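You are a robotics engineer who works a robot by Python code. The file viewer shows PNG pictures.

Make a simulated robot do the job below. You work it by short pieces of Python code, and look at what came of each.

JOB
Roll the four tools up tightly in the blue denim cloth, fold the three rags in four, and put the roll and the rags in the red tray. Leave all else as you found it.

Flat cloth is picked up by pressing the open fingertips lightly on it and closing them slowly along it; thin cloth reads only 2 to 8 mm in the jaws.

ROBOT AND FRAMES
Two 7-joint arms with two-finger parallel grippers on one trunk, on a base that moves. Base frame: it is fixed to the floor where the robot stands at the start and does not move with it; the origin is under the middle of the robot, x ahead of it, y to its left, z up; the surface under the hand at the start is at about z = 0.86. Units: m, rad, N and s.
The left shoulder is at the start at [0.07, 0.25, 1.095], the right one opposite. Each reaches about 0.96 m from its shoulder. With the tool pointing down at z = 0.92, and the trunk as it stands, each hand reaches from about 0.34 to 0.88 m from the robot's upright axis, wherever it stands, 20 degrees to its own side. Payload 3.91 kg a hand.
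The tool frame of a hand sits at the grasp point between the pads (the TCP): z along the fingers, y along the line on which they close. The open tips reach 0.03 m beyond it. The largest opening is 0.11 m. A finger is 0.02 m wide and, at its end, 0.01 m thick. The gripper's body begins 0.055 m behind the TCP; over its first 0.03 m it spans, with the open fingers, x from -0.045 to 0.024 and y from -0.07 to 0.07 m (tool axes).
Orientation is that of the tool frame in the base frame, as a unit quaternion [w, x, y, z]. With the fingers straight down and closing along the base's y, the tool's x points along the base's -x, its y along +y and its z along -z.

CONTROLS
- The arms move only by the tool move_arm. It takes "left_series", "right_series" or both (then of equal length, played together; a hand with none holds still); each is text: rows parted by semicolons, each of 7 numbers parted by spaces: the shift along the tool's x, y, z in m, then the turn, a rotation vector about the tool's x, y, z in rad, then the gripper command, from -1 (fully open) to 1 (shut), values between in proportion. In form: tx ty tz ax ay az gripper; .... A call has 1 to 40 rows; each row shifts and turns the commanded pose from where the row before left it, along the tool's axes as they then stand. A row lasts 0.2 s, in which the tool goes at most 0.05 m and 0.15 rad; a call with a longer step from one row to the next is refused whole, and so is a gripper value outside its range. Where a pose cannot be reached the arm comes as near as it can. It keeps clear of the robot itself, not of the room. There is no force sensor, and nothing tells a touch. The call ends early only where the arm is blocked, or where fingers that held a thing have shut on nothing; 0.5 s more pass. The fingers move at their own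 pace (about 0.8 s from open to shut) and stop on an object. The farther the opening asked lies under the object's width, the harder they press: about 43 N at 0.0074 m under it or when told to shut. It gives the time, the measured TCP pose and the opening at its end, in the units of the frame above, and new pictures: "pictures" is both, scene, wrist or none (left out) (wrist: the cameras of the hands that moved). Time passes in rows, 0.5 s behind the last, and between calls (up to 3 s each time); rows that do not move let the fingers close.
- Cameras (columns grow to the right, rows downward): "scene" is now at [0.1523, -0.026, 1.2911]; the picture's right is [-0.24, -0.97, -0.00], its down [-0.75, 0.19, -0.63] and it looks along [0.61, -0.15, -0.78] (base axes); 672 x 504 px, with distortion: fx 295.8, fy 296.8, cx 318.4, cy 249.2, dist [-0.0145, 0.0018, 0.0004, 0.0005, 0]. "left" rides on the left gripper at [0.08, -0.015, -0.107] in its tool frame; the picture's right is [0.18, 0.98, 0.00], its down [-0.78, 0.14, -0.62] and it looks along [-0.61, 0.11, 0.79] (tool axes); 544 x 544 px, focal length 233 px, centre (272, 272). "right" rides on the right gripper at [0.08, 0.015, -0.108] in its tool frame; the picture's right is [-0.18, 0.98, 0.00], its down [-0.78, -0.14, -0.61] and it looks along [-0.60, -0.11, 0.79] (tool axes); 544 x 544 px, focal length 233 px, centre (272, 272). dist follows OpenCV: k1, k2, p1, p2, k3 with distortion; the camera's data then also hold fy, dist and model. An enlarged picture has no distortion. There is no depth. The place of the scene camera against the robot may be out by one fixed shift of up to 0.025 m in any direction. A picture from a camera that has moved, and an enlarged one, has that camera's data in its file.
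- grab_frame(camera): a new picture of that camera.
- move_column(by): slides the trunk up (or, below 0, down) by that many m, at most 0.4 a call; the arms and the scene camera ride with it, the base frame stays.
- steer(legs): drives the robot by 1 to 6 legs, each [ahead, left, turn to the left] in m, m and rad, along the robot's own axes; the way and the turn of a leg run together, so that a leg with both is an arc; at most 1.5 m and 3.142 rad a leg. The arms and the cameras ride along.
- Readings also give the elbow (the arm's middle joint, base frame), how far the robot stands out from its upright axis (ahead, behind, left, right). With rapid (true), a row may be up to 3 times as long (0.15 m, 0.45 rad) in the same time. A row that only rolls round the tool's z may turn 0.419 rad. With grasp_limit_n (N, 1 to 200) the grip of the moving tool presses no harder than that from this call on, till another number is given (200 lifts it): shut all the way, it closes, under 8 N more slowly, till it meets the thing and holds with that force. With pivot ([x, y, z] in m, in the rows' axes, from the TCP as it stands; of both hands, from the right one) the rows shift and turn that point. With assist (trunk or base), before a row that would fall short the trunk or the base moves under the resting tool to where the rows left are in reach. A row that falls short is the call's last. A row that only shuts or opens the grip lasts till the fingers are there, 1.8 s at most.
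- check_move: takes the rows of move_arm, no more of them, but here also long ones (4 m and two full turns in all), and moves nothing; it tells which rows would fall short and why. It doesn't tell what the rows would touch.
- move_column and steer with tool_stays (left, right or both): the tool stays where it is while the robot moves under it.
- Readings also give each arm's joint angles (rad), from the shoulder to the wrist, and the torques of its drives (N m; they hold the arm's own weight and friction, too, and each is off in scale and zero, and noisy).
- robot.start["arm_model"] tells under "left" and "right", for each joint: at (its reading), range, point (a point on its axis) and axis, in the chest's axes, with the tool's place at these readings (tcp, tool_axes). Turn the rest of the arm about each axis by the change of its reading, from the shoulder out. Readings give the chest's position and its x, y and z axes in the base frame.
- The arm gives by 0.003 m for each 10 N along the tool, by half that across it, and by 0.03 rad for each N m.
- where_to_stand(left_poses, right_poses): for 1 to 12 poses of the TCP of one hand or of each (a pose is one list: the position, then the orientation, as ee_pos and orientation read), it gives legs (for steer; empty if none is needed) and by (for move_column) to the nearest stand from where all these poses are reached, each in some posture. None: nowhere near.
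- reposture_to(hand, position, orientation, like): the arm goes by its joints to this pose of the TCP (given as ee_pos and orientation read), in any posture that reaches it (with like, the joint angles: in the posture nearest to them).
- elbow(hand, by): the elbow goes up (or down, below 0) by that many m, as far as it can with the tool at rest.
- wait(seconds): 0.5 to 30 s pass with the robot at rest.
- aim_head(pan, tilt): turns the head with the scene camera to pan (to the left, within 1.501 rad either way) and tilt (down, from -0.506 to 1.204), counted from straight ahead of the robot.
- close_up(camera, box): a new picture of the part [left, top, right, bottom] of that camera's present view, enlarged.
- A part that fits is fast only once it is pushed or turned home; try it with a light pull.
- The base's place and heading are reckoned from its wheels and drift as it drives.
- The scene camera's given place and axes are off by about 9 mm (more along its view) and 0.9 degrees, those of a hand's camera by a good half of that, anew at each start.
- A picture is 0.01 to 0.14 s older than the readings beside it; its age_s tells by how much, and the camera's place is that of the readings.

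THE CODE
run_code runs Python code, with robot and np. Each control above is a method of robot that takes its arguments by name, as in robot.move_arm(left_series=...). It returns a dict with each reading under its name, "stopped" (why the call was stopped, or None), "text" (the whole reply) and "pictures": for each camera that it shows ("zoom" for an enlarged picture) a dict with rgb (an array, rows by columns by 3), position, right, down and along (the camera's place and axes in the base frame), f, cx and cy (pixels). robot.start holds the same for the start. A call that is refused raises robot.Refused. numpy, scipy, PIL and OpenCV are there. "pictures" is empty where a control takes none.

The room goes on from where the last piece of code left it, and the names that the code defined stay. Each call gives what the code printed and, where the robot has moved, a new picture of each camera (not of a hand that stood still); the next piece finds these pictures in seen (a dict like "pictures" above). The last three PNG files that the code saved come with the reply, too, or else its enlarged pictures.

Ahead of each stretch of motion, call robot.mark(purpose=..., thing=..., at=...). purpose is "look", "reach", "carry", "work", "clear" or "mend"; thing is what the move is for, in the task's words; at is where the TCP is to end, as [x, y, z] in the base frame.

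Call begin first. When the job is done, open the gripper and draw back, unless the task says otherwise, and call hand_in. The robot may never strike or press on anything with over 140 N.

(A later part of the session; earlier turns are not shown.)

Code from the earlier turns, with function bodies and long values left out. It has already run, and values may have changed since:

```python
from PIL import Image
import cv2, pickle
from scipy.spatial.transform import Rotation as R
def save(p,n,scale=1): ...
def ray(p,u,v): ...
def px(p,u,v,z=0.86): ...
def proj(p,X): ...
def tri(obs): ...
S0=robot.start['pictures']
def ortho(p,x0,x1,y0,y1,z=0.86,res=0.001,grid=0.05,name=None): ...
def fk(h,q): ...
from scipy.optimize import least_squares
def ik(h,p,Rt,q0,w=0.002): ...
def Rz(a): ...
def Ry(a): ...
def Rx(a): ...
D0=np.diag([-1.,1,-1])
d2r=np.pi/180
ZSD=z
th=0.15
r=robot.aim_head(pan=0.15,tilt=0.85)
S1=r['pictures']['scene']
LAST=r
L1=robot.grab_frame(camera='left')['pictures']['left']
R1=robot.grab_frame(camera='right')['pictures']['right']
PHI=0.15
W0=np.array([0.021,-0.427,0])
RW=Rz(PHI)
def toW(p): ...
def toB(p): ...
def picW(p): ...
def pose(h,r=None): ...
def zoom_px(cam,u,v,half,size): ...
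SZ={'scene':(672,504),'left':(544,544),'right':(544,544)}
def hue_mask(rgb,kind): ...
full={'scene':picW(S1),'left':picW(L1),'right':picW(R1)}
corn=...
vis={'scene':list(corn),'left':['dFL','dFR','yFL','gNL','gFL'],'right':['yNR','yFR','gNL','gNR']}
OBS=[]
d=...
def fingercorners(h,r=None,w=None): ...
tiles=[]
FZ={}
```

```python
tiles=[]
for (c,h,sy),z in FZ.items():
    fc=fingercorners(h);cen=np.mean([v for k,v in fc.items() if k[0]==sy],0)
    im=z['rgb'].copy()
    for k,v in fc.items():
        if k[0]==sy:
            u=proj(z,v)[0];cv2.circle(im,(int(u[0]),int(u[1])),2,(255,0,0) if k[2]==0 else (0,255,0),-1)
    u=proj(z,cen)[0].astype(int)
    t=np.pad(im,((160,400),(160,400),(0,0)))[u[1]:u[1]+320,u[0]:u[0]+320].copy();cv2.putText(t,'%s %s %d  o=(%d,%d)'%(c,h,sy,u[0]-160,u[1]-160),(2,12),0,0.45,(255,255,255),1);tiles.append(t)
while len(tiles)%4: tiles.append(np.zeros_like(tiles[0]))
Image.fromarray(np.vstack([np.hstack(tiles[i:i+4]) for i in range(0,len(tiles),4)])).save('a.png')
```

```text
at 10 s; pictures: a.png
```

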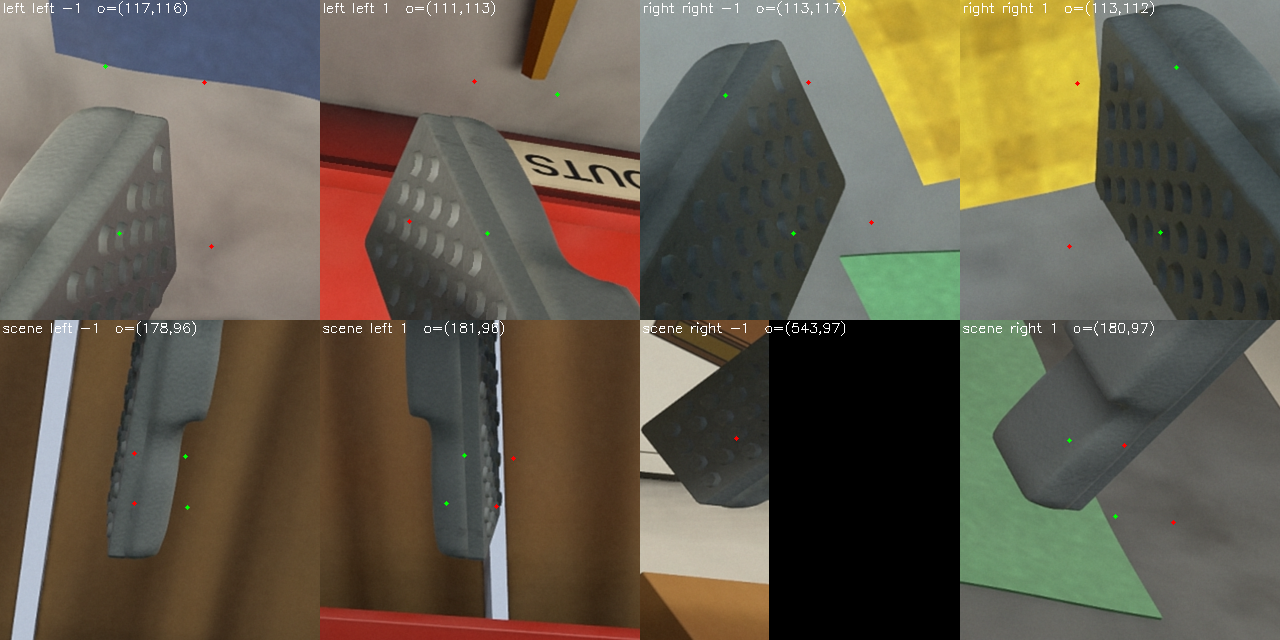

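```python
FO=[]
def addF(key,o,pts):
    z=FZ[key]
    for sx,(u,v) in pts.items():
        FO.append((key[0],key[1],{k:w for k,w in z.items() if k!='rgb'},fingercorners(key[1])[(key[2],sx,0)],u+o[0],v+o[1]))
addF(('left','left',-1),(117,116),{1:(168,117),-1:(177,270)})
addF(('left','left',1),(111,113),{1:(100,113),-1:(44,243)})
addF(('right','right',-1),(113,117),{1:(140,39),-1:(206,183)})
addF(('right','right',1),(113,112),{1:(143,18),-1:(135,184)})
addF(('scene','left',-1),(178,96),{1:(107,237)})
addF(('scene','left',1),(181,96),{1:(163,239),-1:(180,193)})
addF(('scene','right',-1),(543,97),{1:(59,183),-1:(1,108)})
addF(('scene','right',1),(180,97),{1:(121,190)})
OBS=[o for o in OBS if (o[0],o[1])!=('left','gFL')]
CAL={c:np.zeros(6) for c in SZ}
def corr(p,c6,shift=None):
    M=np.stack([p['right'],p['down'],p['along']],1);q=dict(p)
    q['position']=p['position']+M@c6[:3]+(0 if shift is None else shift)
    M2=M@R.from_rotvec(c6[3:]).as_matrix()
    q['right'],q['down'],q['along']=M2.T
    return q
# extra points (z free or on the table), from whole pictures
EX=[('scene','redN',full['scene'],254,328),('left','redN',full['left'],399,25),
    ('scene','redF',full['scene'],272,257),('left','redF',full['left'],353,168.5)]
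ST0=[('left','dFL',picW(S0['left']),136,230),('right','dNR',picW(S0['right']),103,116),('right','yNL',picW(S0['right']),28,136),
 ('scene','dNL',picW(S0['scene']),401,295.5),('scene','dNR',picW(S0['scene']),530.5,243),('scene','dFL',picW(S0['scene']),320,174.5),('scene','yNL',picW(S0['scene']),567,234.5),('scene','yNR',picW(S0['scene']),652,196),('scene','yFL',picW(S0['scene']),470,159.5)]
names=list(corn)
def unpack(x):
    c={k:x[6*i:6*i+6] for i,k in enumerate(('scene','left','right'))}
    he={'left':x[18:21],'right':x[21:24],'scene':np.zeros(3)};zt=x[24];dr=x[25:28]
    L={n:np.r_[x[28+2*i:30+2*i],zt] for i,n in enumerate(names)}
    return c,he,zt,dr,L
def ang(p,X,u,v):
    o,d=ray(p,u,v);e=(X-o)/np.linalg.norm(X-o)-d
    return np.array([e@p['right'],e@p['down']])
def res(x):
    c,he,zt,dr,L=unpack(x);o=[]
    for cam,n,p,u,v in OBS: o+=list(ang(corr(p,c[cam],he[cam]),L[n],u,v)/0.0012)
    for cam,n,p,u,v in ST0: o+=list(ang(corr(p,c[cam],he[cam]),Rz(dr[2])@L[n]+np.r_[dr[:2],0],u,v)/0.004)
    for cam,h,p,X,u,v in FO: o+=list(ang(corr(p,c[cam],he[cam]),X+he[h],u,v)/0.003)
    o+=list(c['scene'][:3]/0.015)+list(c['scene'][3:]/0.012)
    for h in('left','right'): o+=list(c[h][:3]/0.004)+list(c[h][3:]/0.007)+list(he[h]/0.0025)
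    o+=[(zt-0.862)/0.01]+list(dr/0.008)
    return np.array(o)
x0=np.r_[np.zeros(24),0.862,0,0,0,np.concatenate([px(full['scene'],*corn[n][1:])[:2] for n in names])]
s=least_squares(res,x0);c,he,zt,dr,L=unpack(s.x)
print(c,he,zt,dr);print(L);print(s.fun.round(1))
print('sd',np.sqrt(np.diag(np.linalg.inv(s.jac.T@s.jac)))[:28])
CAL=c;LM=L
```

```text
{'scene': array([ 0.004 , -0.0057, -0.0171, -0.0103, -0.0048,  0.0027]), 'left': array([ 0.0044, -0.0027, -0.0028,  0.0005,  0.003 , -0.0003]), 'right': array([ 0.0011,  0.0036,  0.0076, -0.0063, -0.0051,  0.0068])} {'left': array([-0.0016,  0.0002, -0.0027]), 'right': array([0.0014, 0.0004, 0.0023]), 'scene': array([0., 0., 0.])} 0.8608219613375986 [0.0002 0.0008 0.0011]
{'dNL': array([0.3653, 0.1504, 0.8608]), 'dNR': array([ 0.3637, -0.1515,  0.8608]), 'dFL': array([0.7275, 0.1439, 0.8608]), 'dFR': array([ 0.7277, -0.1582,  0.8608]), 'yNL': array([ 0.3517, -0.2362,  0.8608]), 'yNR': array([ 0.3612, -0.5186,  0.8608]), 'yFL': array([ 0.636 , -0.2336,  0.8608]), 'yFR': array([ 0.6453, -0.5153,  0.8608]), 'gNL': array([ 0.6699, -0.2926,  0.8608]), 'gNR': array([ 0.6677, -0.5524,  0.8608]), 'gFL': array([ 0.9357, -0.2993,  0.8608]), 'gFR': array([ 0.9347, -0.5603,  0.8608])}
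[ 0.3  0.3 -0.  -0.  -0.1 -0.2  0.1  0.3 -0.3 -0.   0.5 -0.7 -0.6  0.4 -0.2  0.1  0.  -0.   0.   0.4  0.   0.   0.   0.  -0.1  0.1  0.1  0.2 -0.4  0.1  0.2
 -0.2  0.  -0.4 -0.1  0.1 -0.1  0.1  0.1  0.2  0.5 -0.8  0.1  0.2 -0.6  0.4 -1.1  0.   0.4  0.3  0.7 -0.8  0.1  0.4 -0.1 -0.   0.2 -0.8  0.1 -0.4 -0.1  0.9
  0.6 -0.9 -0.4  0.5  0.1 -0.9  0.8  0.2 -0.4 -0.7 -0.4  1.4 -0.6 -0.4  0.4  0.1  0.3 -0.3  0.2  0.1 -0.  -0.2  0.7  0.1  0.3 -0.4 -1.1 -0.9 -0.4  0.2  1.1
 -0.7 -0.7  0.1  0.4 -0.  -0.6  0.1 -1.1  0.3  0.9  1.9 -0.9 -0.7  1.   0.5  0.1  0.9 -0.1  0.   0.1  0.1]
sd [0.0028 0.0029 0.0031 0.0041 0.004  0.0027 0.0008 0.0008 0.0008 0.0047 0.0038 0.0031 0.0009 0.0008 0.0007 0.0047 0.0049 0.0033 0.0019 0.0019 0.0019 0.0019
 0.0021 0.0019 0.0031 0.0015 0.0029 0.0037]
at 10 s; pictures: none, as the robot has not moved
```

```python
def fix(c,p): return corr(picW(p),CAL[c])
def cam(c): return fix(c,robot.grab_frame(camera=c)['pictures'][c])
def zoom(c,X,half,ref=None):
    ref=ref or cam(c);uv=proj(ref,X)[0]
    return fix(c,zoom_px(c,uv[0],uv[1],half,SZ[c]))
sc=cam('scene')
z=zoom('scene',[0.56,0.42,0.86],130,sc);save(z,'a.png',1.5);ZT=z
a=ortho(z,0.35,0.78,0.15,0.66,z=0.870,res=0.0006,name='b.png')
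lc=cam('left')
z2=fix('left',robot.close_up(camera='left',box=[284,0,544,260])['pictures']['zoom'])
a=ortho(z2,0.35,0.78,0.15,0.66,z=0.870,res=0.0006,name='c.png')
zs=fix('left',ZSD)
for uv in [(495,272),(273,269),(56,264),(400,237),(400,307)]: print(uv,px(zs,*uv,z=0.877))
```

```text
(495, 272) [0.656  0.6062 0.877 ]
(273, 269) [0.6584 0.4947 0.877 ]
(56, 264) [0.6598 0.3859 0.877 ]
(400, 237) [0.6405 0.5525 0.877 ]
(400, 307) [0.676  0.5652 0.877 ]
at 10 s; pictures: a.png, b.png, c.png
```

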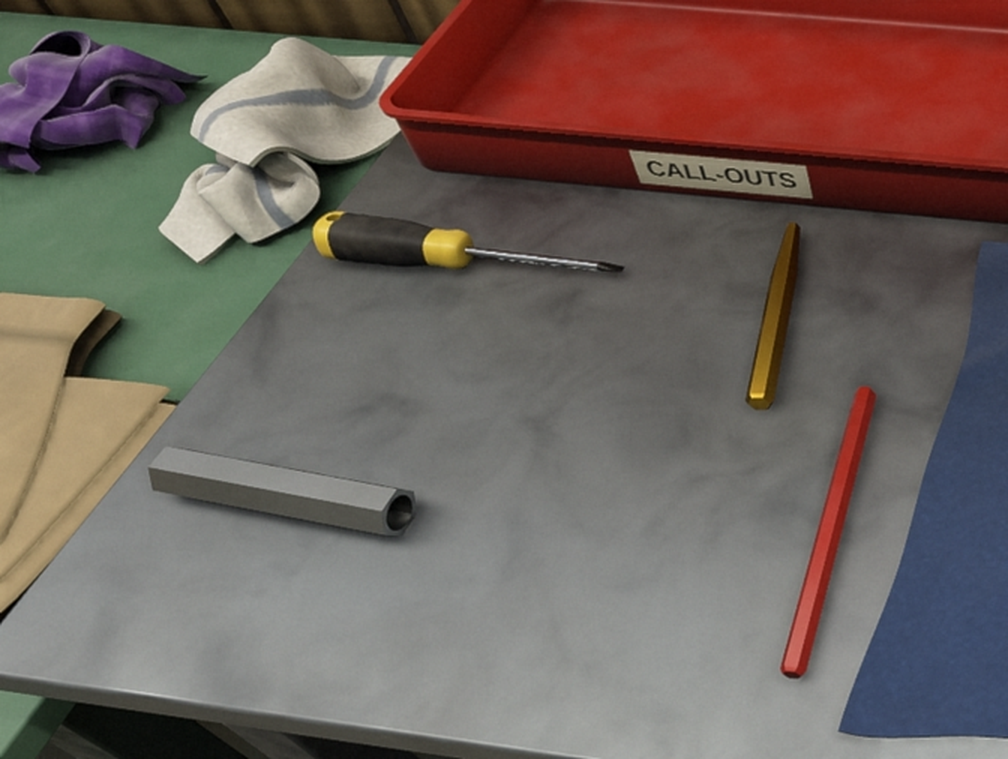

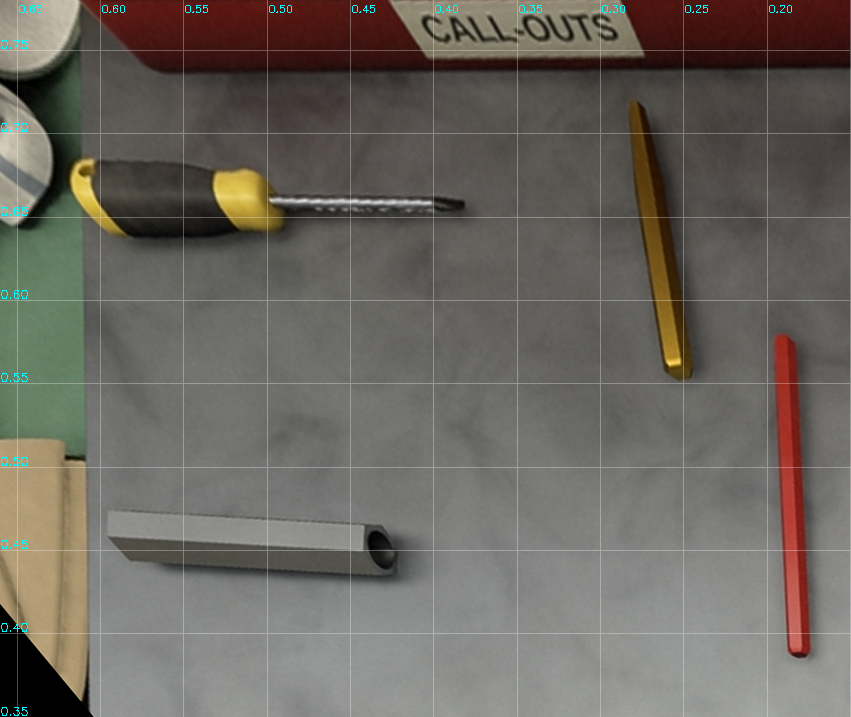

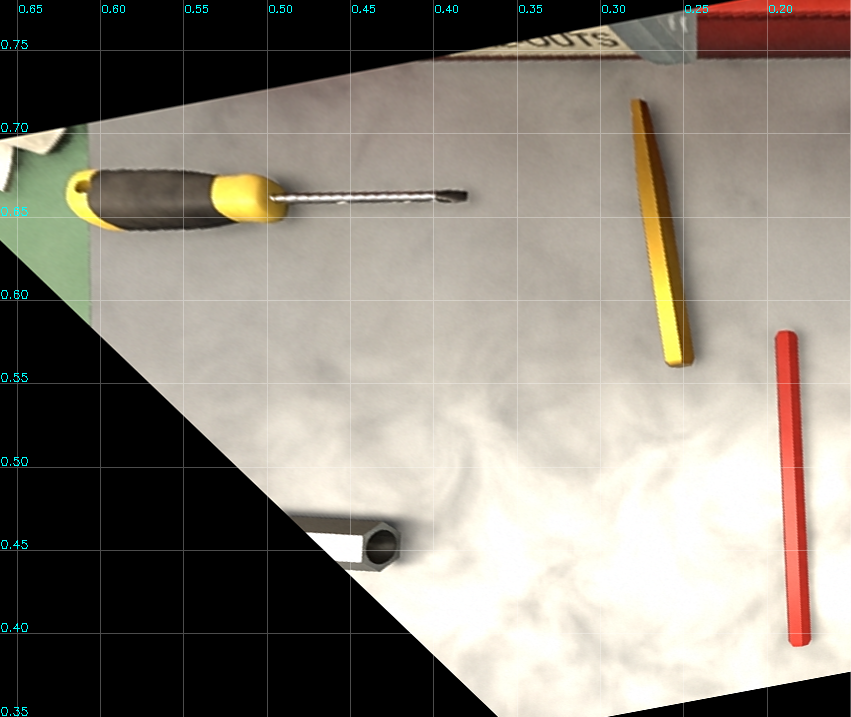

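```python
def slerp(A,B,t): return A@R.from_rotvec(t*R.from_matrix(A.T@B).as_rotvec()).as_matrix()
def lerpP(a,b,t): return (a[0]+(b[0]-a[0])*t,slerp(a[1],b[1],t),a[2]+(b[2]-a[2])*t)
CMD={h:(*pose(h),0.11) for h in('left','right')}
def gcmd(w): return float(np.clip(1-2*w/0.11,-1,1))
def plan(keys,v=0.22,blend=0.05,om=0.68,ease=True):
    """keys: hand -> list of (p,R,width); returns hand -> list of row poses"""
    hs=list(keys);K={h:[CMD[h]]+[(np.array(k[0],float),k[1],k[2]) for k in keys[h]] for h in hs};n=len(K[hs[0]])-1
    v=list(v) if np.ndim(v) else [v]*n;bl=[0]+(list(blend) if np.ndim(blend) else [blend]*(n-1))+[0]
    Ls=[max(max(np.linalg.norm(K[h][i+1][0]-K[h][i][0]) for h in hs),1e-4) for i in range(n)]
    def at(h,s):
        i=min(int(s),n-1);j=int(round(s))
        for j in (i,i+1):
            if 0<j<n and bl[j]>0:
                a=min(0.5,bl[j]/Ls[j-1]);c=min(0.5,bl[j]/Ls[j])
                if j-a<=s<=j+c:
                    t=0.5*(s-j+a)/a if s<j else 0.5+0.5*(s-j)/c
                    A=lerpP(K[h][j],K[h][j-1],a);C=lerpP(K[h][j],K[h][j+1],c)
                    return lerpP(lerpP(A,K[h][j],t),lerpP(K[h][j],C,t),t)
        return lerpP(K[h][i],K[h][i+1],s-i)
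    ss=np.linspace(0,n,n*24+1);P={h:[at(h,s) for s in ss] for h in hs};dt=[]
    for k in range(len(ss)-1):
        vi=v[min(int(ss[k]+1e-6),n-1)];d=1e-4
        for h in hs:
            a,b=P[h][k],P[h][k+1]
            d=max(d,np.linalg.norm(b[0]-a[0])/vi,np.linalg.norm(R.from_matrix(a[1].T@b[1]).as_rotvec())/om,abs(b[2]-a[2])/max(min(vi*1.2,0.13),0.02))
        dt.append(d)
    T=np.r_[0,np.cumsum(dt)];N=max(1,int(np.ceil(T[-1]/0.2+(1.0 if ease and T[-1]>0.3 else 0))))
    w=np.ones(N)
    if ease and N>2: w[0]=w[-1]=0.5
    ts=np.cumsum(w)/w.sum()*T[-1]
    return {h:[at(h,min(np.interp(t,T,ss),n)) for t in ts] for h in hs}
def rows(h,ps,start=None):
    a=start or CMD[h];o=[]
    for b in ps:
        t=a[1].T@(b[0]-a[0]);rv=R.from_matrix(a[1].T@b[1]).as_rotvec()
        o.append(' '.join('%.5f'%x for x in (*t,*rv,gcmd(b[2]))));a=b
    return '; '.join(o)
def status(hs=('left','right')):
    for h in hs:
        p,Rt=pose(h);e=R.from_matrix(Rt@CMD[h][1].T).as_rotvec()
        print(h,'p',p,'err mm',((p-CMD[h][0])*1000).round(1),'rot',e.round(3),'w',LAST[h+'_width'],'q',np.round(LAST[h+'_joint angles'],2),'tq',np.round(LAST[h+'_joint torques'],1))
def play(P,quiet=False,**kw):
    global LAST
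    hs=list(P);n=len(P[hs[0]]);k=int(np.ceil(n/40));m=int(np.ceil(n/k))
    for i in range(0,n,m):
        r=robot.move_arm(**{h+'_series':rows(h,P[h][i:i+m]) for h in hs},**kw);LAST=r
        for h in hs: CMD[h]=P[h][i:i+m][-1]
        if r['stopped']:
            print('STOPPED',r['stopped']);status(hs)
            for h in hs: CMD[h]=(*pose(h),CMD[h][2])
            raise RuntimeError('stopped: '+r['text'][:400])
    if not quiet: print('rows',n,'t',r['time_s']);status(hs)
    return r
def check(P):
    hs=list(P);n=len(P[hs[0]]);st=max(1,int(np.ceil(n/40)))
    r=robot.check_move(**{h+'_series':rows(h,P[h][::-1][::st][::-1]) for h in hs});print('check:',r['text'][:600])
def go(keys,v=0.22,blend=0.05,om=0.68,**kw): return play(plan(keys,v,blend,om),**kw)
def grip(ws,**kw): return play({h:[(CMD[h][0],CMD[h][1],w)] for h,w in ws.items()},**kw)
def mark(purpose,thing,p): robot.mark(purpose=purpose,thing=thing,at=[float(x) for x in toB(p)])
def Dn(yaw): return Rz(yaw*d2r)@D0
ZT0=0.859
Rsp=Dn(90-2.6)
P=plan({'left':[([0.50,0.36,1.09],Dn(65),0.07),([0.455,0.508,0.965],Rsp,0.055)]},blend=0.15)
check(P)
mark('reach','box spanner',[0.455,0.508,0.896])
play(P)
lc=cam('left');ortho(lc,0.36,0.56,0.38,0.64,z=ZT0+0.024,res=0.0004,grid=0.02,name='a.png');
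```

```text
check: every row is in reach
rows 14 t 13.6
left p [0.4542 0.5084 0.9655] err mm [-0.8  0.4  0.5] rot [-0.004  0.002 -0.003] w 0.054 q [ 1.82  1.52 -1.93  1.97 -1.6   1.46 -1.16] tq [10.  -4.7  9.1 -1.7 -0.2 -0.2  0.2]
at 14 s; pictures: scene, left, a.png
```

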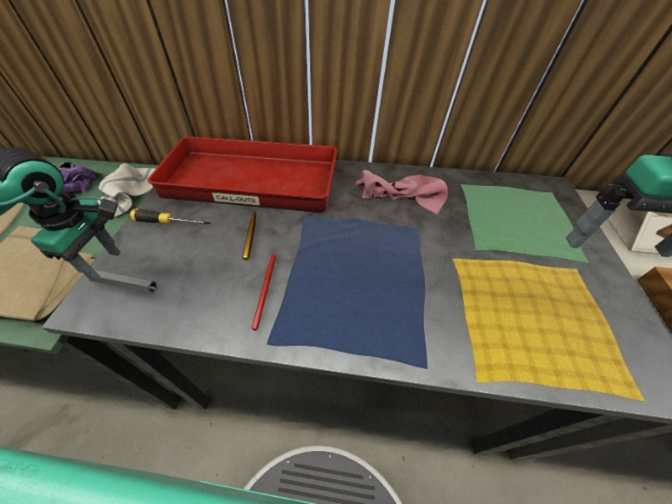

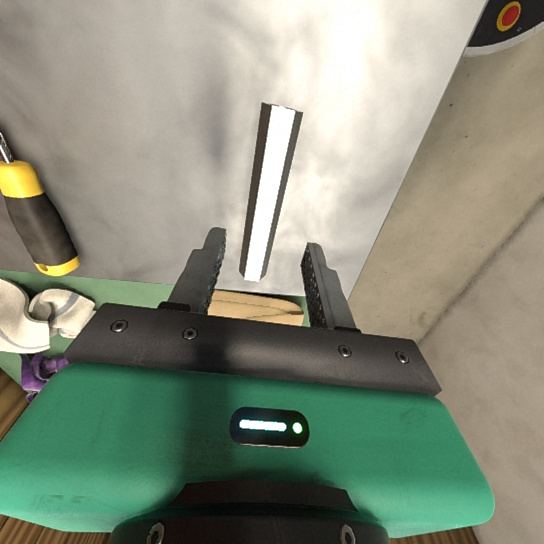

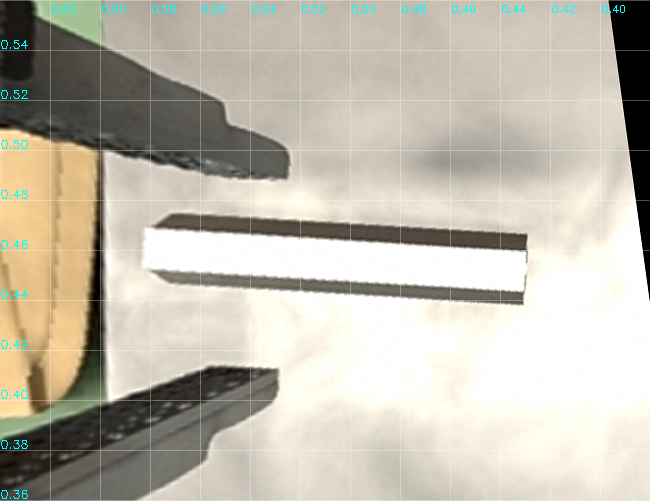

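```python
sc=cam('scene');z=zoom('scene',[0.55,0,0.86],110,sc)
im=ortho(z,0.33,0.77,-0.2,0.2,z=0.861,res=0.0005,grid=0);m=hue_mask(im,'blue')
for u in(0.40,0.5,0.58,0.62,0.66,0.7):
    c=np.nonzero(m[int((0.77-u)/0.0005)])[0];print('u',u,'v edges',0.2-c.min()*0.0005,0.2-c.max()*0.0005)
for v in(0.12,0.06,0,-0.07,-0.13):
    c=np.nonzero(m[:,int((0.2-v)/0.0005)])[0];print('v',v,'u edges',0.77-c.min()*0.0005,0.77-c.max()*0.0005)
Rsp=Dn(86.8)
go({'left':[([0.456,0.5065,0.895],Rsp,0.048)]},v=0.15)
grip({'left':0.0})
w=LAST['left_width'];assert 0.02<w<0.035
Rp=Dn(89.6)
mark('carry','box spanner',[0.5765,-0.066,0.898])
go({'left':[([0.456,0.5065,0.96],Rsp,0),([0.5765,-0.066,0.96],Rp,0),([0.5765,-0.066,0.912],Rp,0),([0.5765,-0.066,0.898],Rp,0)]},v=[0.18,0.23,0.15,0.05],blend=[0.05,0.04,0])
lc=cam('left');ortho(lc,0.50,0.66,-0.2,0.06,z=0.873,res=0.0004,grid=0.02,name='a.png');
```

```text
u 0.4 v edges 0.14800000000000002 -0.15199999999999997
u 0.5 v edges 0.14150000000000001 -0.15649999999999997
u 0.58 v edges 0.138 -0.16149999999999998
u 0.62 v edges 0.1355 -0.15899999999999997
u 0.66 v edges 0.1385 -0.15749999999999997
u 0.7 v edges 0.14300000000000002 -0.15799999999999997
v 0.12 u edges 0.7275 0.3665
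v 0.06 u edges 0.7275 0.3745
v 0 u edges 0.738 0.372
v -0.07 u edges 0.728 0.371
v -0.13 u edges 0.7305 0.378
rows 4 t 14.8
left p [0.4554 0.5073 0.8945] err mm [-0.6  0.8 -0.5] rot [-0.003  0.     0.002] w 0.0479 q [ 1.68  1.48 -1.99  1.94 -1.67  1.28 -1.16] tq [10.6 -1.2  9.1 -1.  -0.2 -0.2  0.2]
rows 1 t 15.8
left p [0.4546 0.5073 0.8958] err mm [-1.4  0.8  0.8] rot [-0.003  0.     0.002] w 0.0295 q [ 1.68  1.48 -1.99  1.94 -1.67  1.28 -1.16] tq [ 9.7 -1.3  7.9 -1.3 -0.1 -0.4  0.1]
rows 18 t 20.5
left p [ 0.5758 -0.0654  0.8989] err mm [-0.7  0.6  0.9] rot [-0.003  0.003 -0.   ] w 0.0295 q [ 1.6   0.1  -1.88  1.46 -1.51  1.26 -0.24] tq [25.8  0.8  9.7 -2.4 -0.4 -0.4  0.3]
at 21 s; pictures: scene, left, a.png
```

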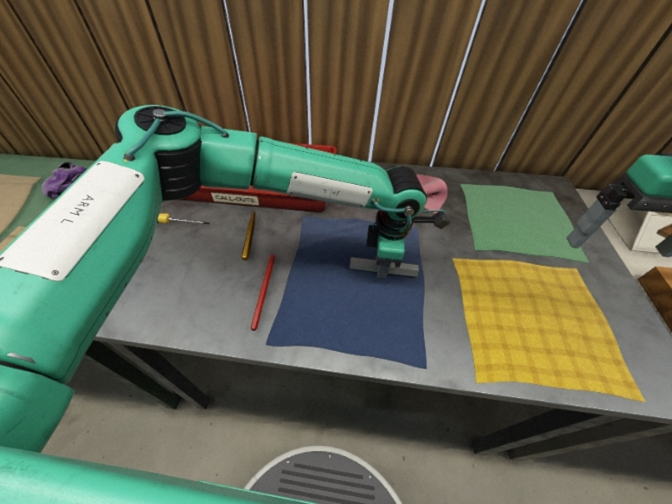

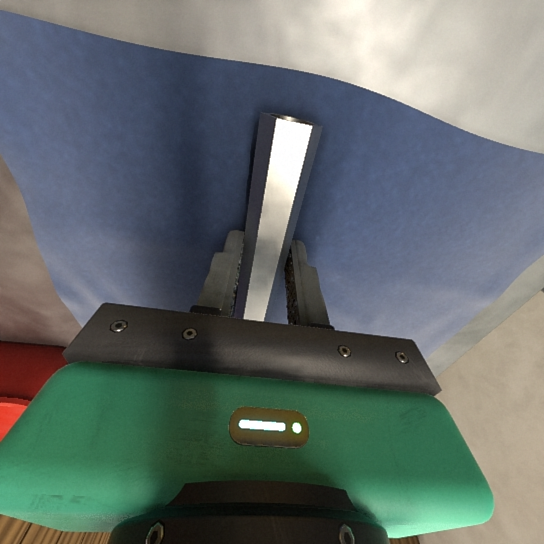

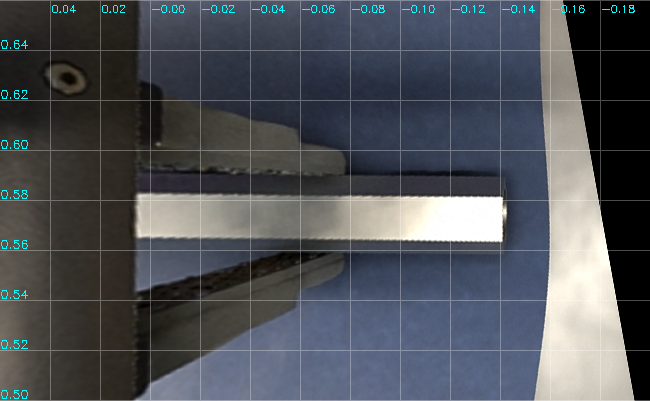

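```python
mark('clear','box spanner',[0.5765,-0.066,0.95])
grip({'left':0.042},quiet=True)
mark('reach','punch',[0.634,0.2643,0.893])
Rpu=Dn(8.2)
go({'left':[([0.5765,-0.066,0.965],Rp,0.042),([0.634,0.2643,0.975],Rpu,0.04),([0.634,0.2643,0.945],Rpu,0.04)]},v=[0.18,0.23,0.15],blend=[0.035,0.03])
lc=cam('left');ortho(lc,0.50,0.76,0.14,0.36,z=ZT0+0.008,res=0.0004,grid=0.02,name='a.png');
```

```text
rows 14 t 24.3
left p [0.6328 0.2662 0.9449] err mm [-1.2  1.9 -0.1] rot [-0.004  0.002 -0.002] w 0.0395 q [ 1.66  0.78 -1.85  1.62 -1.52  1.35 -2.17] tq [22.8  0.1  9.2 -2.4 -0.4 -0.2  0.2]
at 24 s; pictures: scene, left, a.png
```

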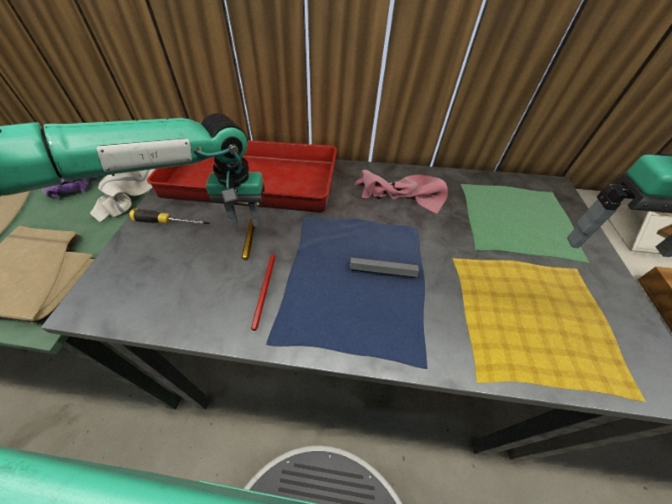

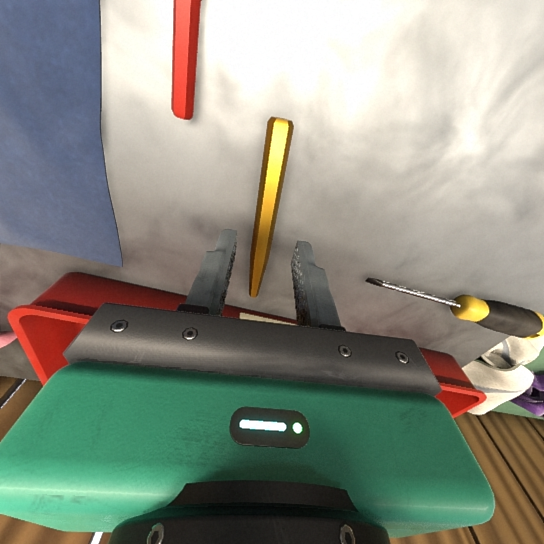

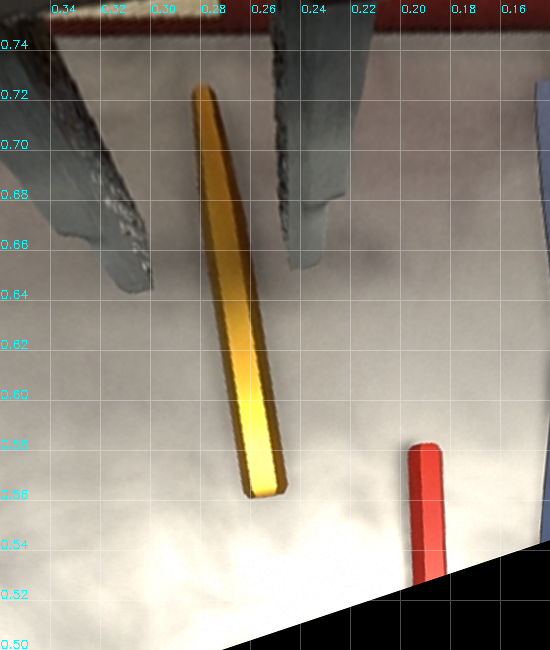

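```python
def corner_obs(c,X,kind,dr,half=45,rad=0.025,z=0.861):
    zz=zoom(c,X,half);m=hue_mask(zz['rgb'],kind);vv,uu=np.nonzero(m)
    d=np.array(zz['along'])[None]+((uu-zz['cx'])/zz['f'])[:,None]*zz['right']+((vv-zz['cy'])/zz['f'])[:,None]*zz['down']
    P=zz['position']+d*((z-zz['position'][2])/d[:,2])[:,None]
    ok=np.linalg.norm(P-X,axis=1)<rad;i=np.argmax(np.where(ok,P@np.array(dr),-9))
    return (zz,float(uu[i]),float(vv[i])),P[i]
o,Pc=corner_obs('left',LM['dFL'],'blue',[1,1,0]);print(Pc,LM['dFL'])
old=[(corr(p,CAL[c]),u,v) for c,n,p,u,v in OBS if n=='dFL' and c=='left']
print(tri([o]+old))
Rpu=Dn(8.7)
go({'left':[([0.632,0.265,0.8935],Rpu,0.036)]},v=0.12)
grip({'left':0.0})
w=LAST['left_width'];assert 0.010<w<0.021
pp=[0.6125,-0.062]
mark('carry','punch',[*pp,0.897])
go({'left':[([0.632,0.265,0.96],Rpu,0),([*pp,0.965],Rp,0),([*pp,0.93],Rp,0)]},v=[0.18,0.23,0.12],blend=[0.04,0.03])
lc=cam('left');ortho(lc,0.52,0.68,-0.2,0.06,z=0.874,res=0.0004,grid=0.02,name='a.png');
```

```text
[0.6794 0.1326 0.861 ] [0.7275 0.1439 0.8608]
(array([0.7001, 0.1354, 0.8705]), [np.float64(0.022861469866781947), np.float64(0.022861469866782058)])
rows 4 t 25.6
left p [0.6307 0.2662 0.8942] err mm [-1.3  1.2  0.7] rot [-0.002  0.002 -0.001] w 0.0365 q [ 1.6   0.76 -1.89  1.6  -1.56  1.26 -2.15] tq [22.4  0.2  9.1 -2.1 -0.3 -0.3  0.2]
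rows 1 t 26.4
left p [0.6305 0.2662 0.8945] err mm [-1.5  1.2  1. ] rot [-0.002  0.004 -0.001] w 0.0171 q [ 1.6   0.76 -1.89  1.6  -1.56  1.27 -2.16] tq [20.9 -0.1  7.9 -2.1 -0.5 -0.2  0.3]
rows 14 t 29.7
left p [ 0.6118 -0.0607  0.9308] err mm [-0.7  1.3  0.8] rot [-0.    -0.003 -0.001] w 0.0171 q [ 1.62  0.1  -1.84  1.36 -1.47  1.32 -0.34] tq [26.2  0.6  9.6 -3.  -0.4 -0.3  0.2]
at 30 s; pictures: scene, left, a.png
```

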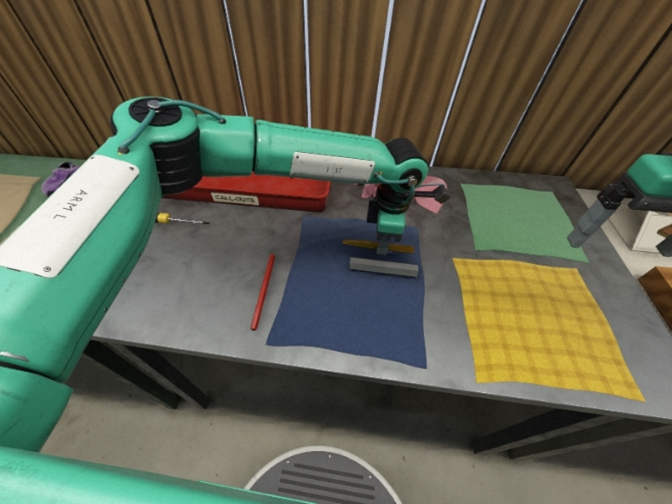

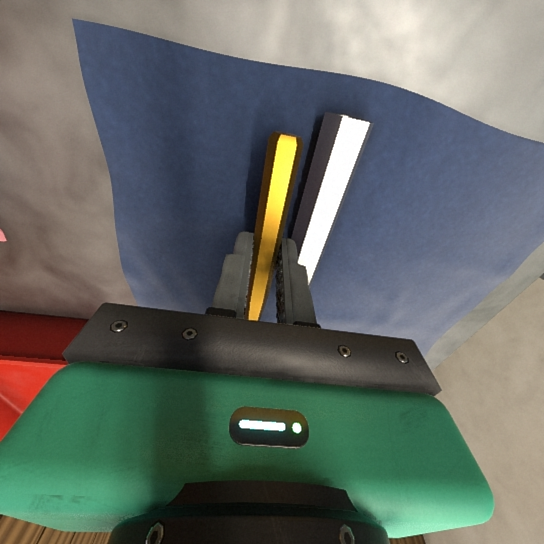

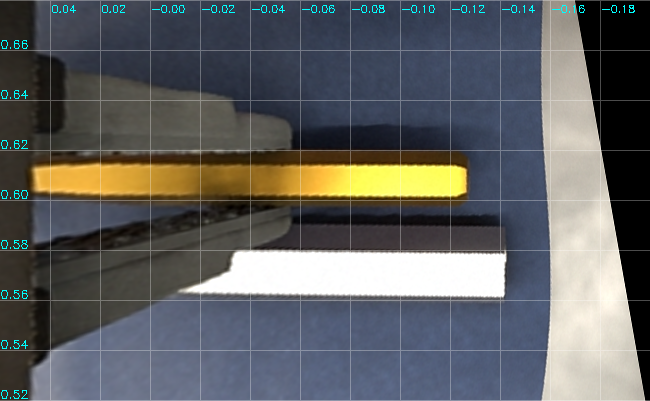

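```python
go({'left':[([*pp,0.8965],Rp,0)]},v=0.07)
mark('clear','punch',[*pp,0.95])
grip({'left':0.0225})
mark('reach','screwdriver',[0.657,0.552,0.896])
Rsd=Dn(90.8)
go({'left':[([*pp,0.935],Rp,0.0225),([pp[0],pp[1]+0.03,0.985],Rp,0.0225),([0.657,0.552,0.99],Rsd,0.06),([0.657,0.552,0.96],Rsd,0.06)]},v=[0.12,0.2,0.23,0.15],blend=[0.015,0.04,0.03])
lc=cam('left');ortho(lc,0.58,0.76,0.36,0.64,z=ZT0+0.016,res=0.0004,grid=0.02,name='a.png');
sc=cam('scene');ortho(zoom('scene',[0.6,0,0.86],80,sc),0.50,0.76,-0.2,0.2,z=0.872,res=0.0005,grid=0.02,name='b.png');
```

```text
rows 4 t 30.8
left p [ 0.6116 -0.0606  0.897 ] err mm [-0.9  1.4  0.5] rot [-0.    -0.003 -0.001] w 0.0171 q [ 1.58  0.09 -1.86  1.34 -1.5   1.28 -0.34] tq [25.6  0.8  9.5 -2.3 -0.3 -0.3  0.2]
rows 1 t 31.3
left p [ 0.6113 -0.0607  0.8971] err mm [-1.2  1.3  0.6] rot [ 0.     0.    -0.001] w 0.022 q [ 1.58  0.09 -1.86  1.34 -1.5   1.28 -0.34] tq [24.8  0.1  8.7 -2.8 -0.3 -0.2  0.2]
rows 18 t 36.1
left p [0.6559 0.5526 0.9603] err mm [-1.1  0.6  0.3] rot [-0.    -0.003 -0.003] w 0.0612 q [ 1.7   1.04 -1.89  1.22 -1.44  1.39 -1.4 ] tq [19.5 -2.   8.6 -3.7 -0.3 -0.3  0.2]
at 36 s; pictures: scene, left, a.png, b.png
```

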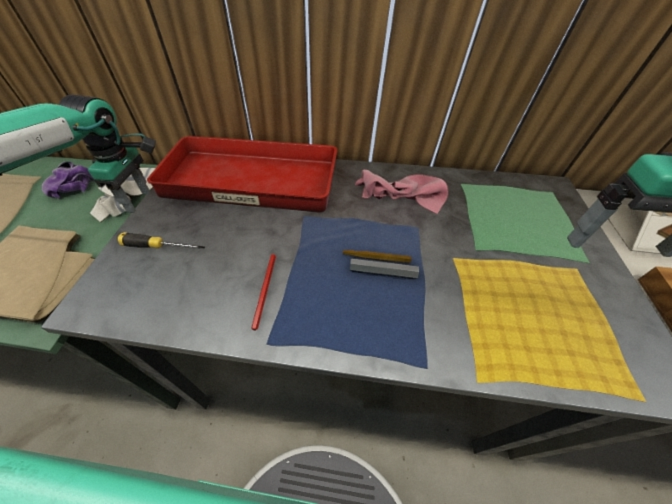

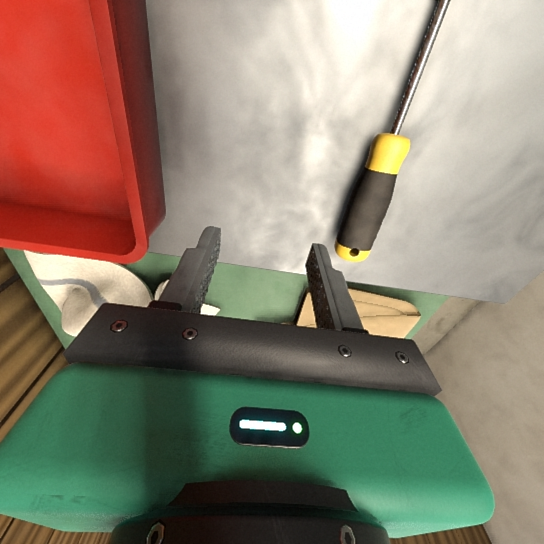

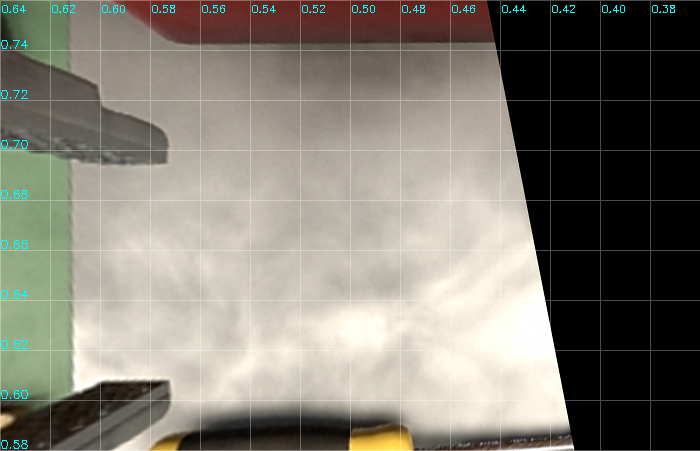

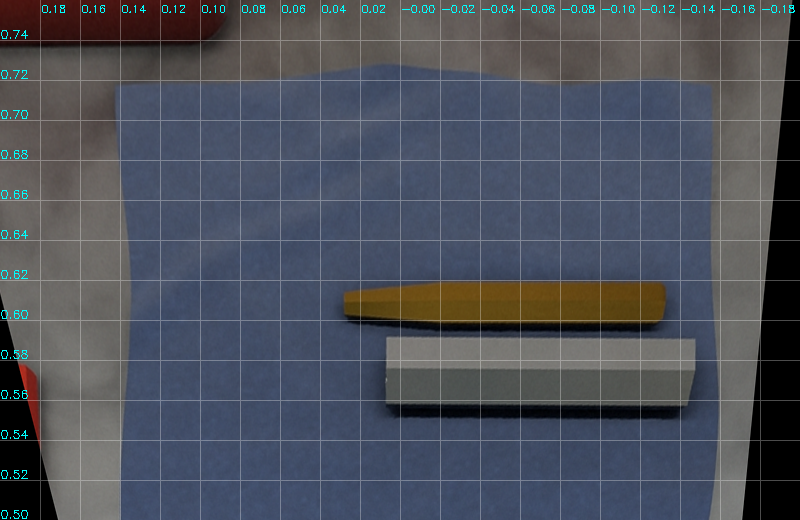

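```python
lc=cam('left');a=ortho(lc,0.50,0.66,0.34,0.64,z=ZT0+0.016,res=0.0004,grid=0.02)
sc=cam('scene');zz=zoom('scene',[0.58,0.48,0.87],70,sc);b=ortho(zz,0.50,0.66,0.34,0.64,z=ZT0+0.016,res=0.0004,grid=0.02)
lc2=cam('left');c=ortho(lc2,0.50,0.66,0.34,0.64,z=ZT0+0.016,res=0.0004,grid=0.02)
Image.fromarray(np.vstack([a,b,c])).save('a.png')
ortho(sc,0.25,1.15,-0.7,0.75,z=0.861,name='b.png',res=0.0011);
```

```text
at 36 s; pictures: a.png, b.png
```

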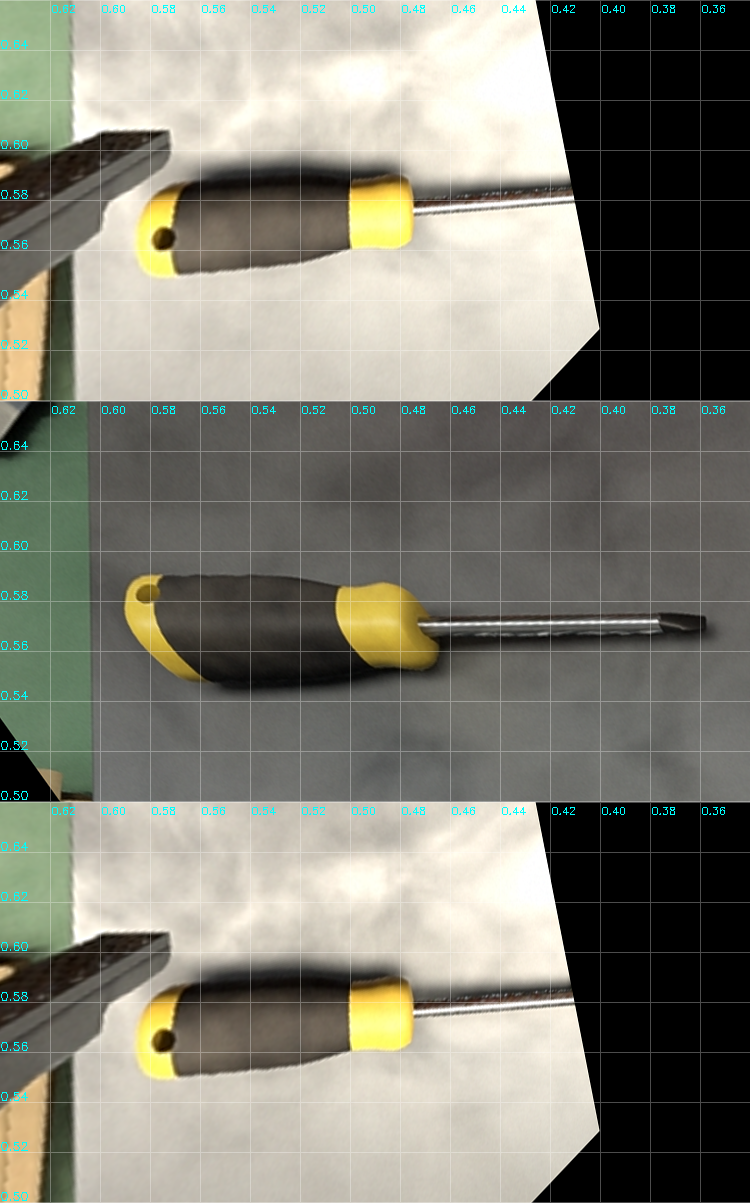

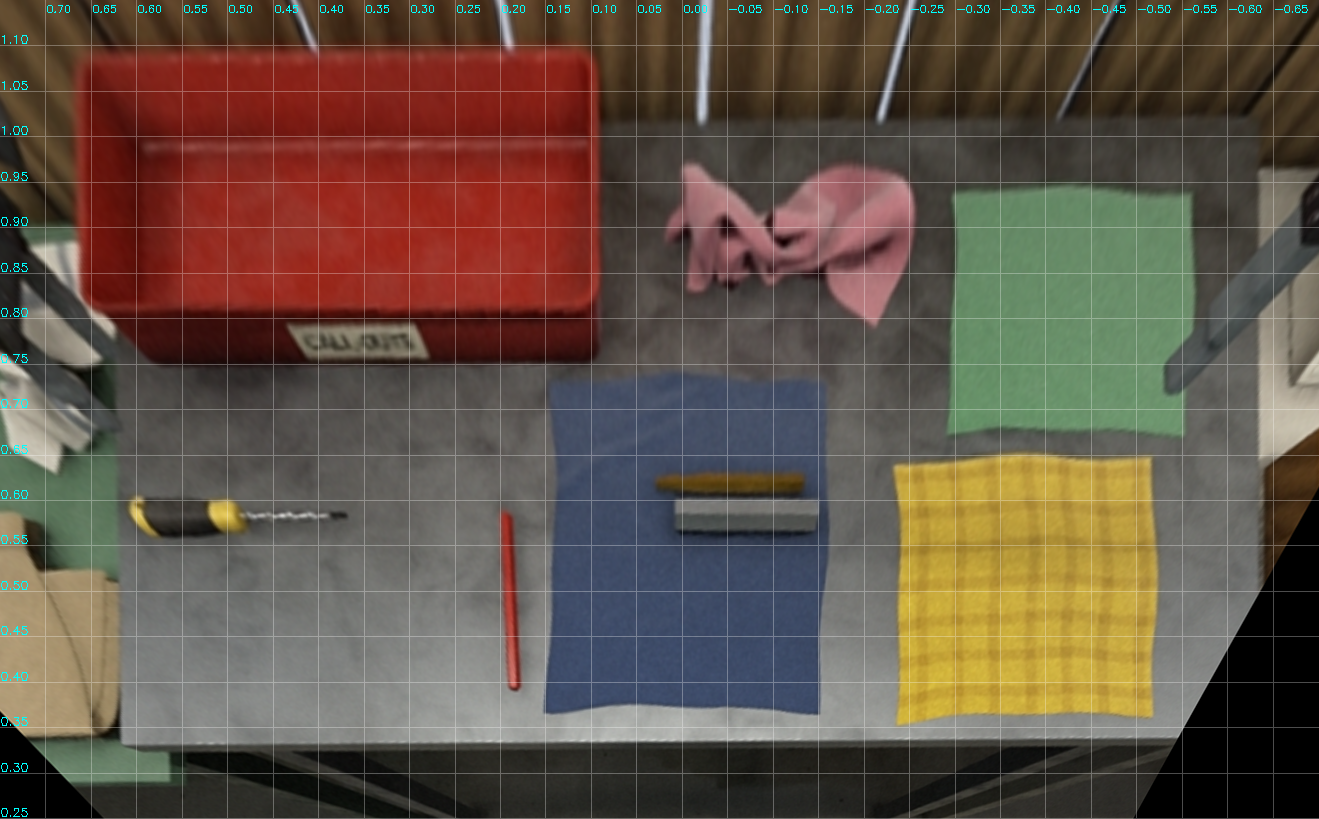

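```python
Rsd=Dn(93.0)
mark('reach','screwdriver',[0.571,0.535,0.896])
go({'left':[([0.571,0.535,0.955],Rsd,0.06),([0.571,0.535,0.896],Rsd,0.056)]},v=[0.18,0.13],blend=0.03)
grip({'left':0.0})
w=LAST['left_width'];assert 0.022<w<0.042
pp=[0.597,0.069]
mark('carry','screwdriver',[*pp,0.899])
go({'left':[([0.571,0.535,0.965],Rsd,0),([*pp,0.97],Rp,0),([*pp,0.93],Rp,0)]},v=[0.18,0.23,0.12],blend=[0.04,0.03])
lc=cam('left');a=ortho(lc,0.52,0.68,-0.16,0.18,z=0.874,res=0.0004,grid=0.02);b=ortho(lc,0.52,0.68,-0.16,0.18,z=0.902,res=0.0004,grid=0.02)
sc=cam('scene');c=ortho(zoom('scene',[0.6,0,0.88],80,sc),0.52,0.68,-0.16,0.18,z=0.908,res=0.0004,grid=0.02)
Image.fromarray(np.vstack([a,b,c])).save('a.png')
```

```text
rows 6 t 38.1
left p [0.5699 0.5363 0.8963] err mm [-1.1  1.3  0.3] rot [ 0.001 -0.001 -0.003] w 0.0551 q [ 1.65  1.23 -1.96  1.55 -1.54  1.26 -1.21] tq [16.2 -0.5  9.6 -2.2 -0.2 -0.2  0.2]
rows 1 t 38.9
left p [0.5698 0.5358 0.8965] err mm [-1.2  0.8  0.5] rot [ 0.     0.    -0.003] w 0.0323 q [ 1.65  1.23 -1.96  1.55 -1.54  1.26 -1.21] tq [15.8 -1.2  9.1 -2.5 -0.4 -0.3  0.2]
rows 15 t 43.0
left p [0.596  0.0711 0.9311] err mm [-1.   2.1  1.1] rot [-0.001  0.002  0.004] w 0.0323 q [ 1.65  0.42 -1.86  1.64 -1.52  1.31 -0.37] tq [24.3  0.6  9.4 -2.3 -0.2 -0.4  0.1]
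at 43 s; pictures: scene, left, a.png
```

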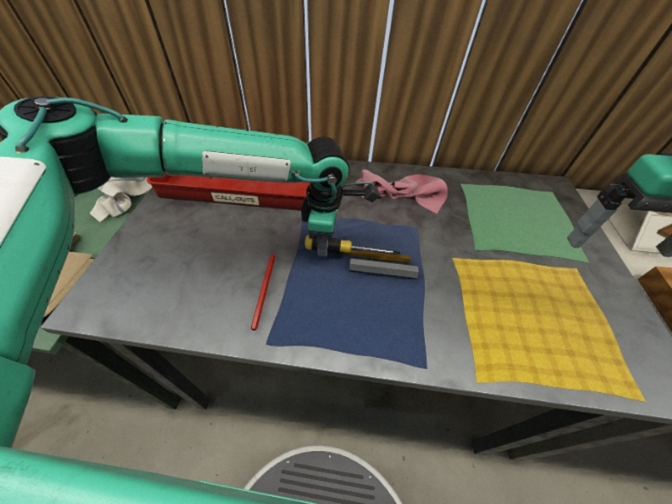

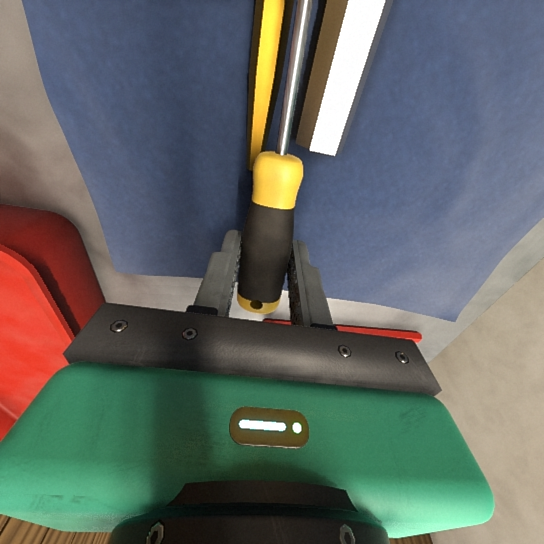

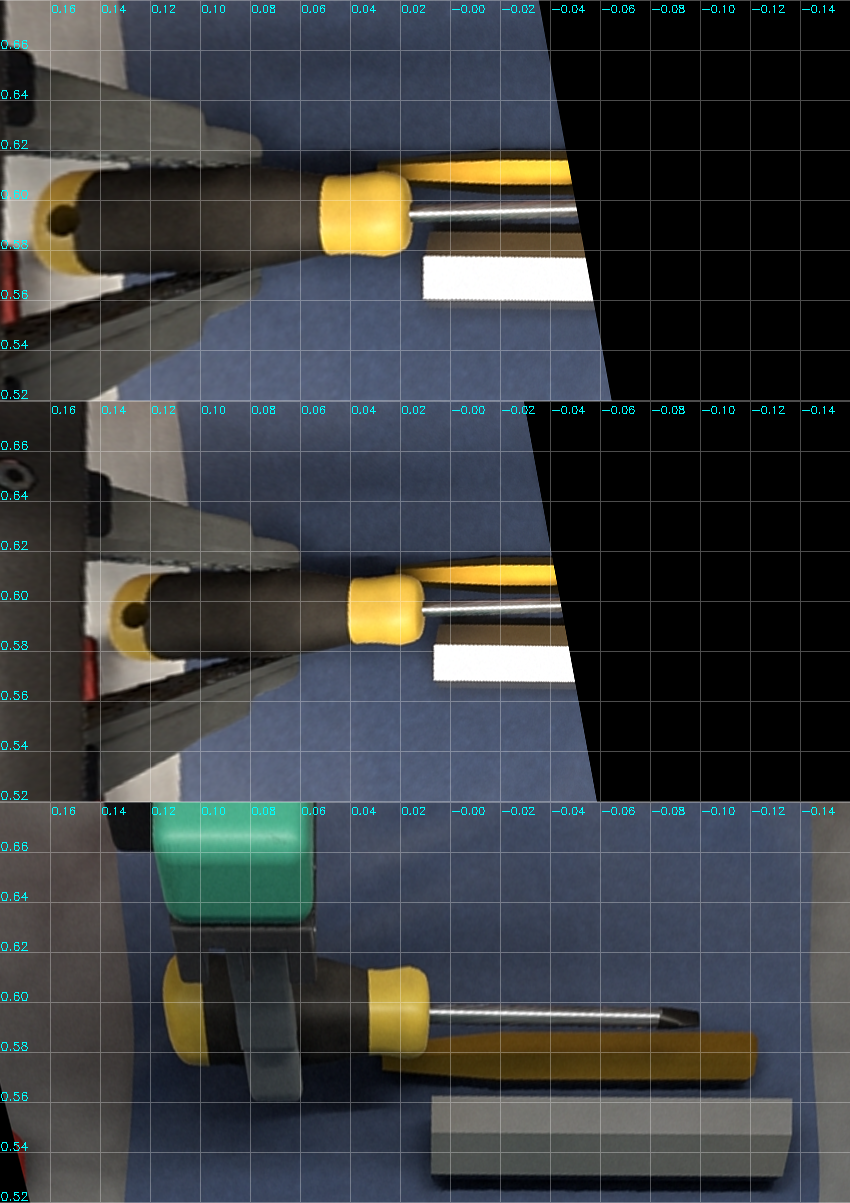

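```python
pp=[0.5945,0.0695];Rq=Dn(89.0)
go({'left':[([*pp,0.8995],Rq,0)]},v=0.06)
mark('clear','screwdriver',[*pp,0.95])
grip({'left':0.046})
Rrd=Dn(2.1)
mark('reach','red rod',[0.487,0.186,0.893])
go({'left':[([*pp,0.962],Rq,0.046),([0.55,0.12,0.975],Dn(50),0.04),([0.487,0.186,0.965],Rrd,0.032),([0.487,0.186,0.945],Rrd,0.032)]},v=[0.15,0.2,0.2,0.15],blend=[0.02,0.04,0.02])
lc=cam('left');ortho(lc,0.36,0.64,0.06,0.26,z=ZT0+0.006,res=0.0004,grid=0.02,name='a.png');
sc=cam('scene');ortho(zoom('scene',[0.6,0,0.86],80,sc),0.50,0.76,-0.2,0.2,z=0.887,res=0.0005,grid=0.02,name='b.png');
```

```text
rows 4 t 44.1
left p [0.5947 0.0706 0.9001] err mm [0.2 1.1 0.6] rot [0.    0.003 0.005] w 0.0323 q [ 1.6   0.41 -1.88  1.62 -1.56  1.27 -0.38] tq [24.8  0.4  9.6 -2.2 -0.3 -0.4  0.3]
rows 1 t 44.7
left p [0.5945 0.071  0.9005] err mm [-0.   1.5  1. ] rot [ 0.002  0.004 -0.004] w 0.0464 q [ 1.6   0.41 -1.88  1.62 -1.56  1.27 -0.38] tq [23.7 -0.2  9.4 -2.6 -0.2 -0.2  0.2]
rows 15 t 49.0
left p [0.4868 0.1872 0.9455] err mm [-0.2  1.2  0.5] rot [-0.002  0.     0.004] w 0.0314 q [ 1.69  0.8  -1.88  2.09 -1.61  1.34 -1.82] tq [18.2 -0.9  8.3 -1.7 -0.3 -0.3  0.2]
at 49 s; pictures: scene, left, a.png, b.png
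```

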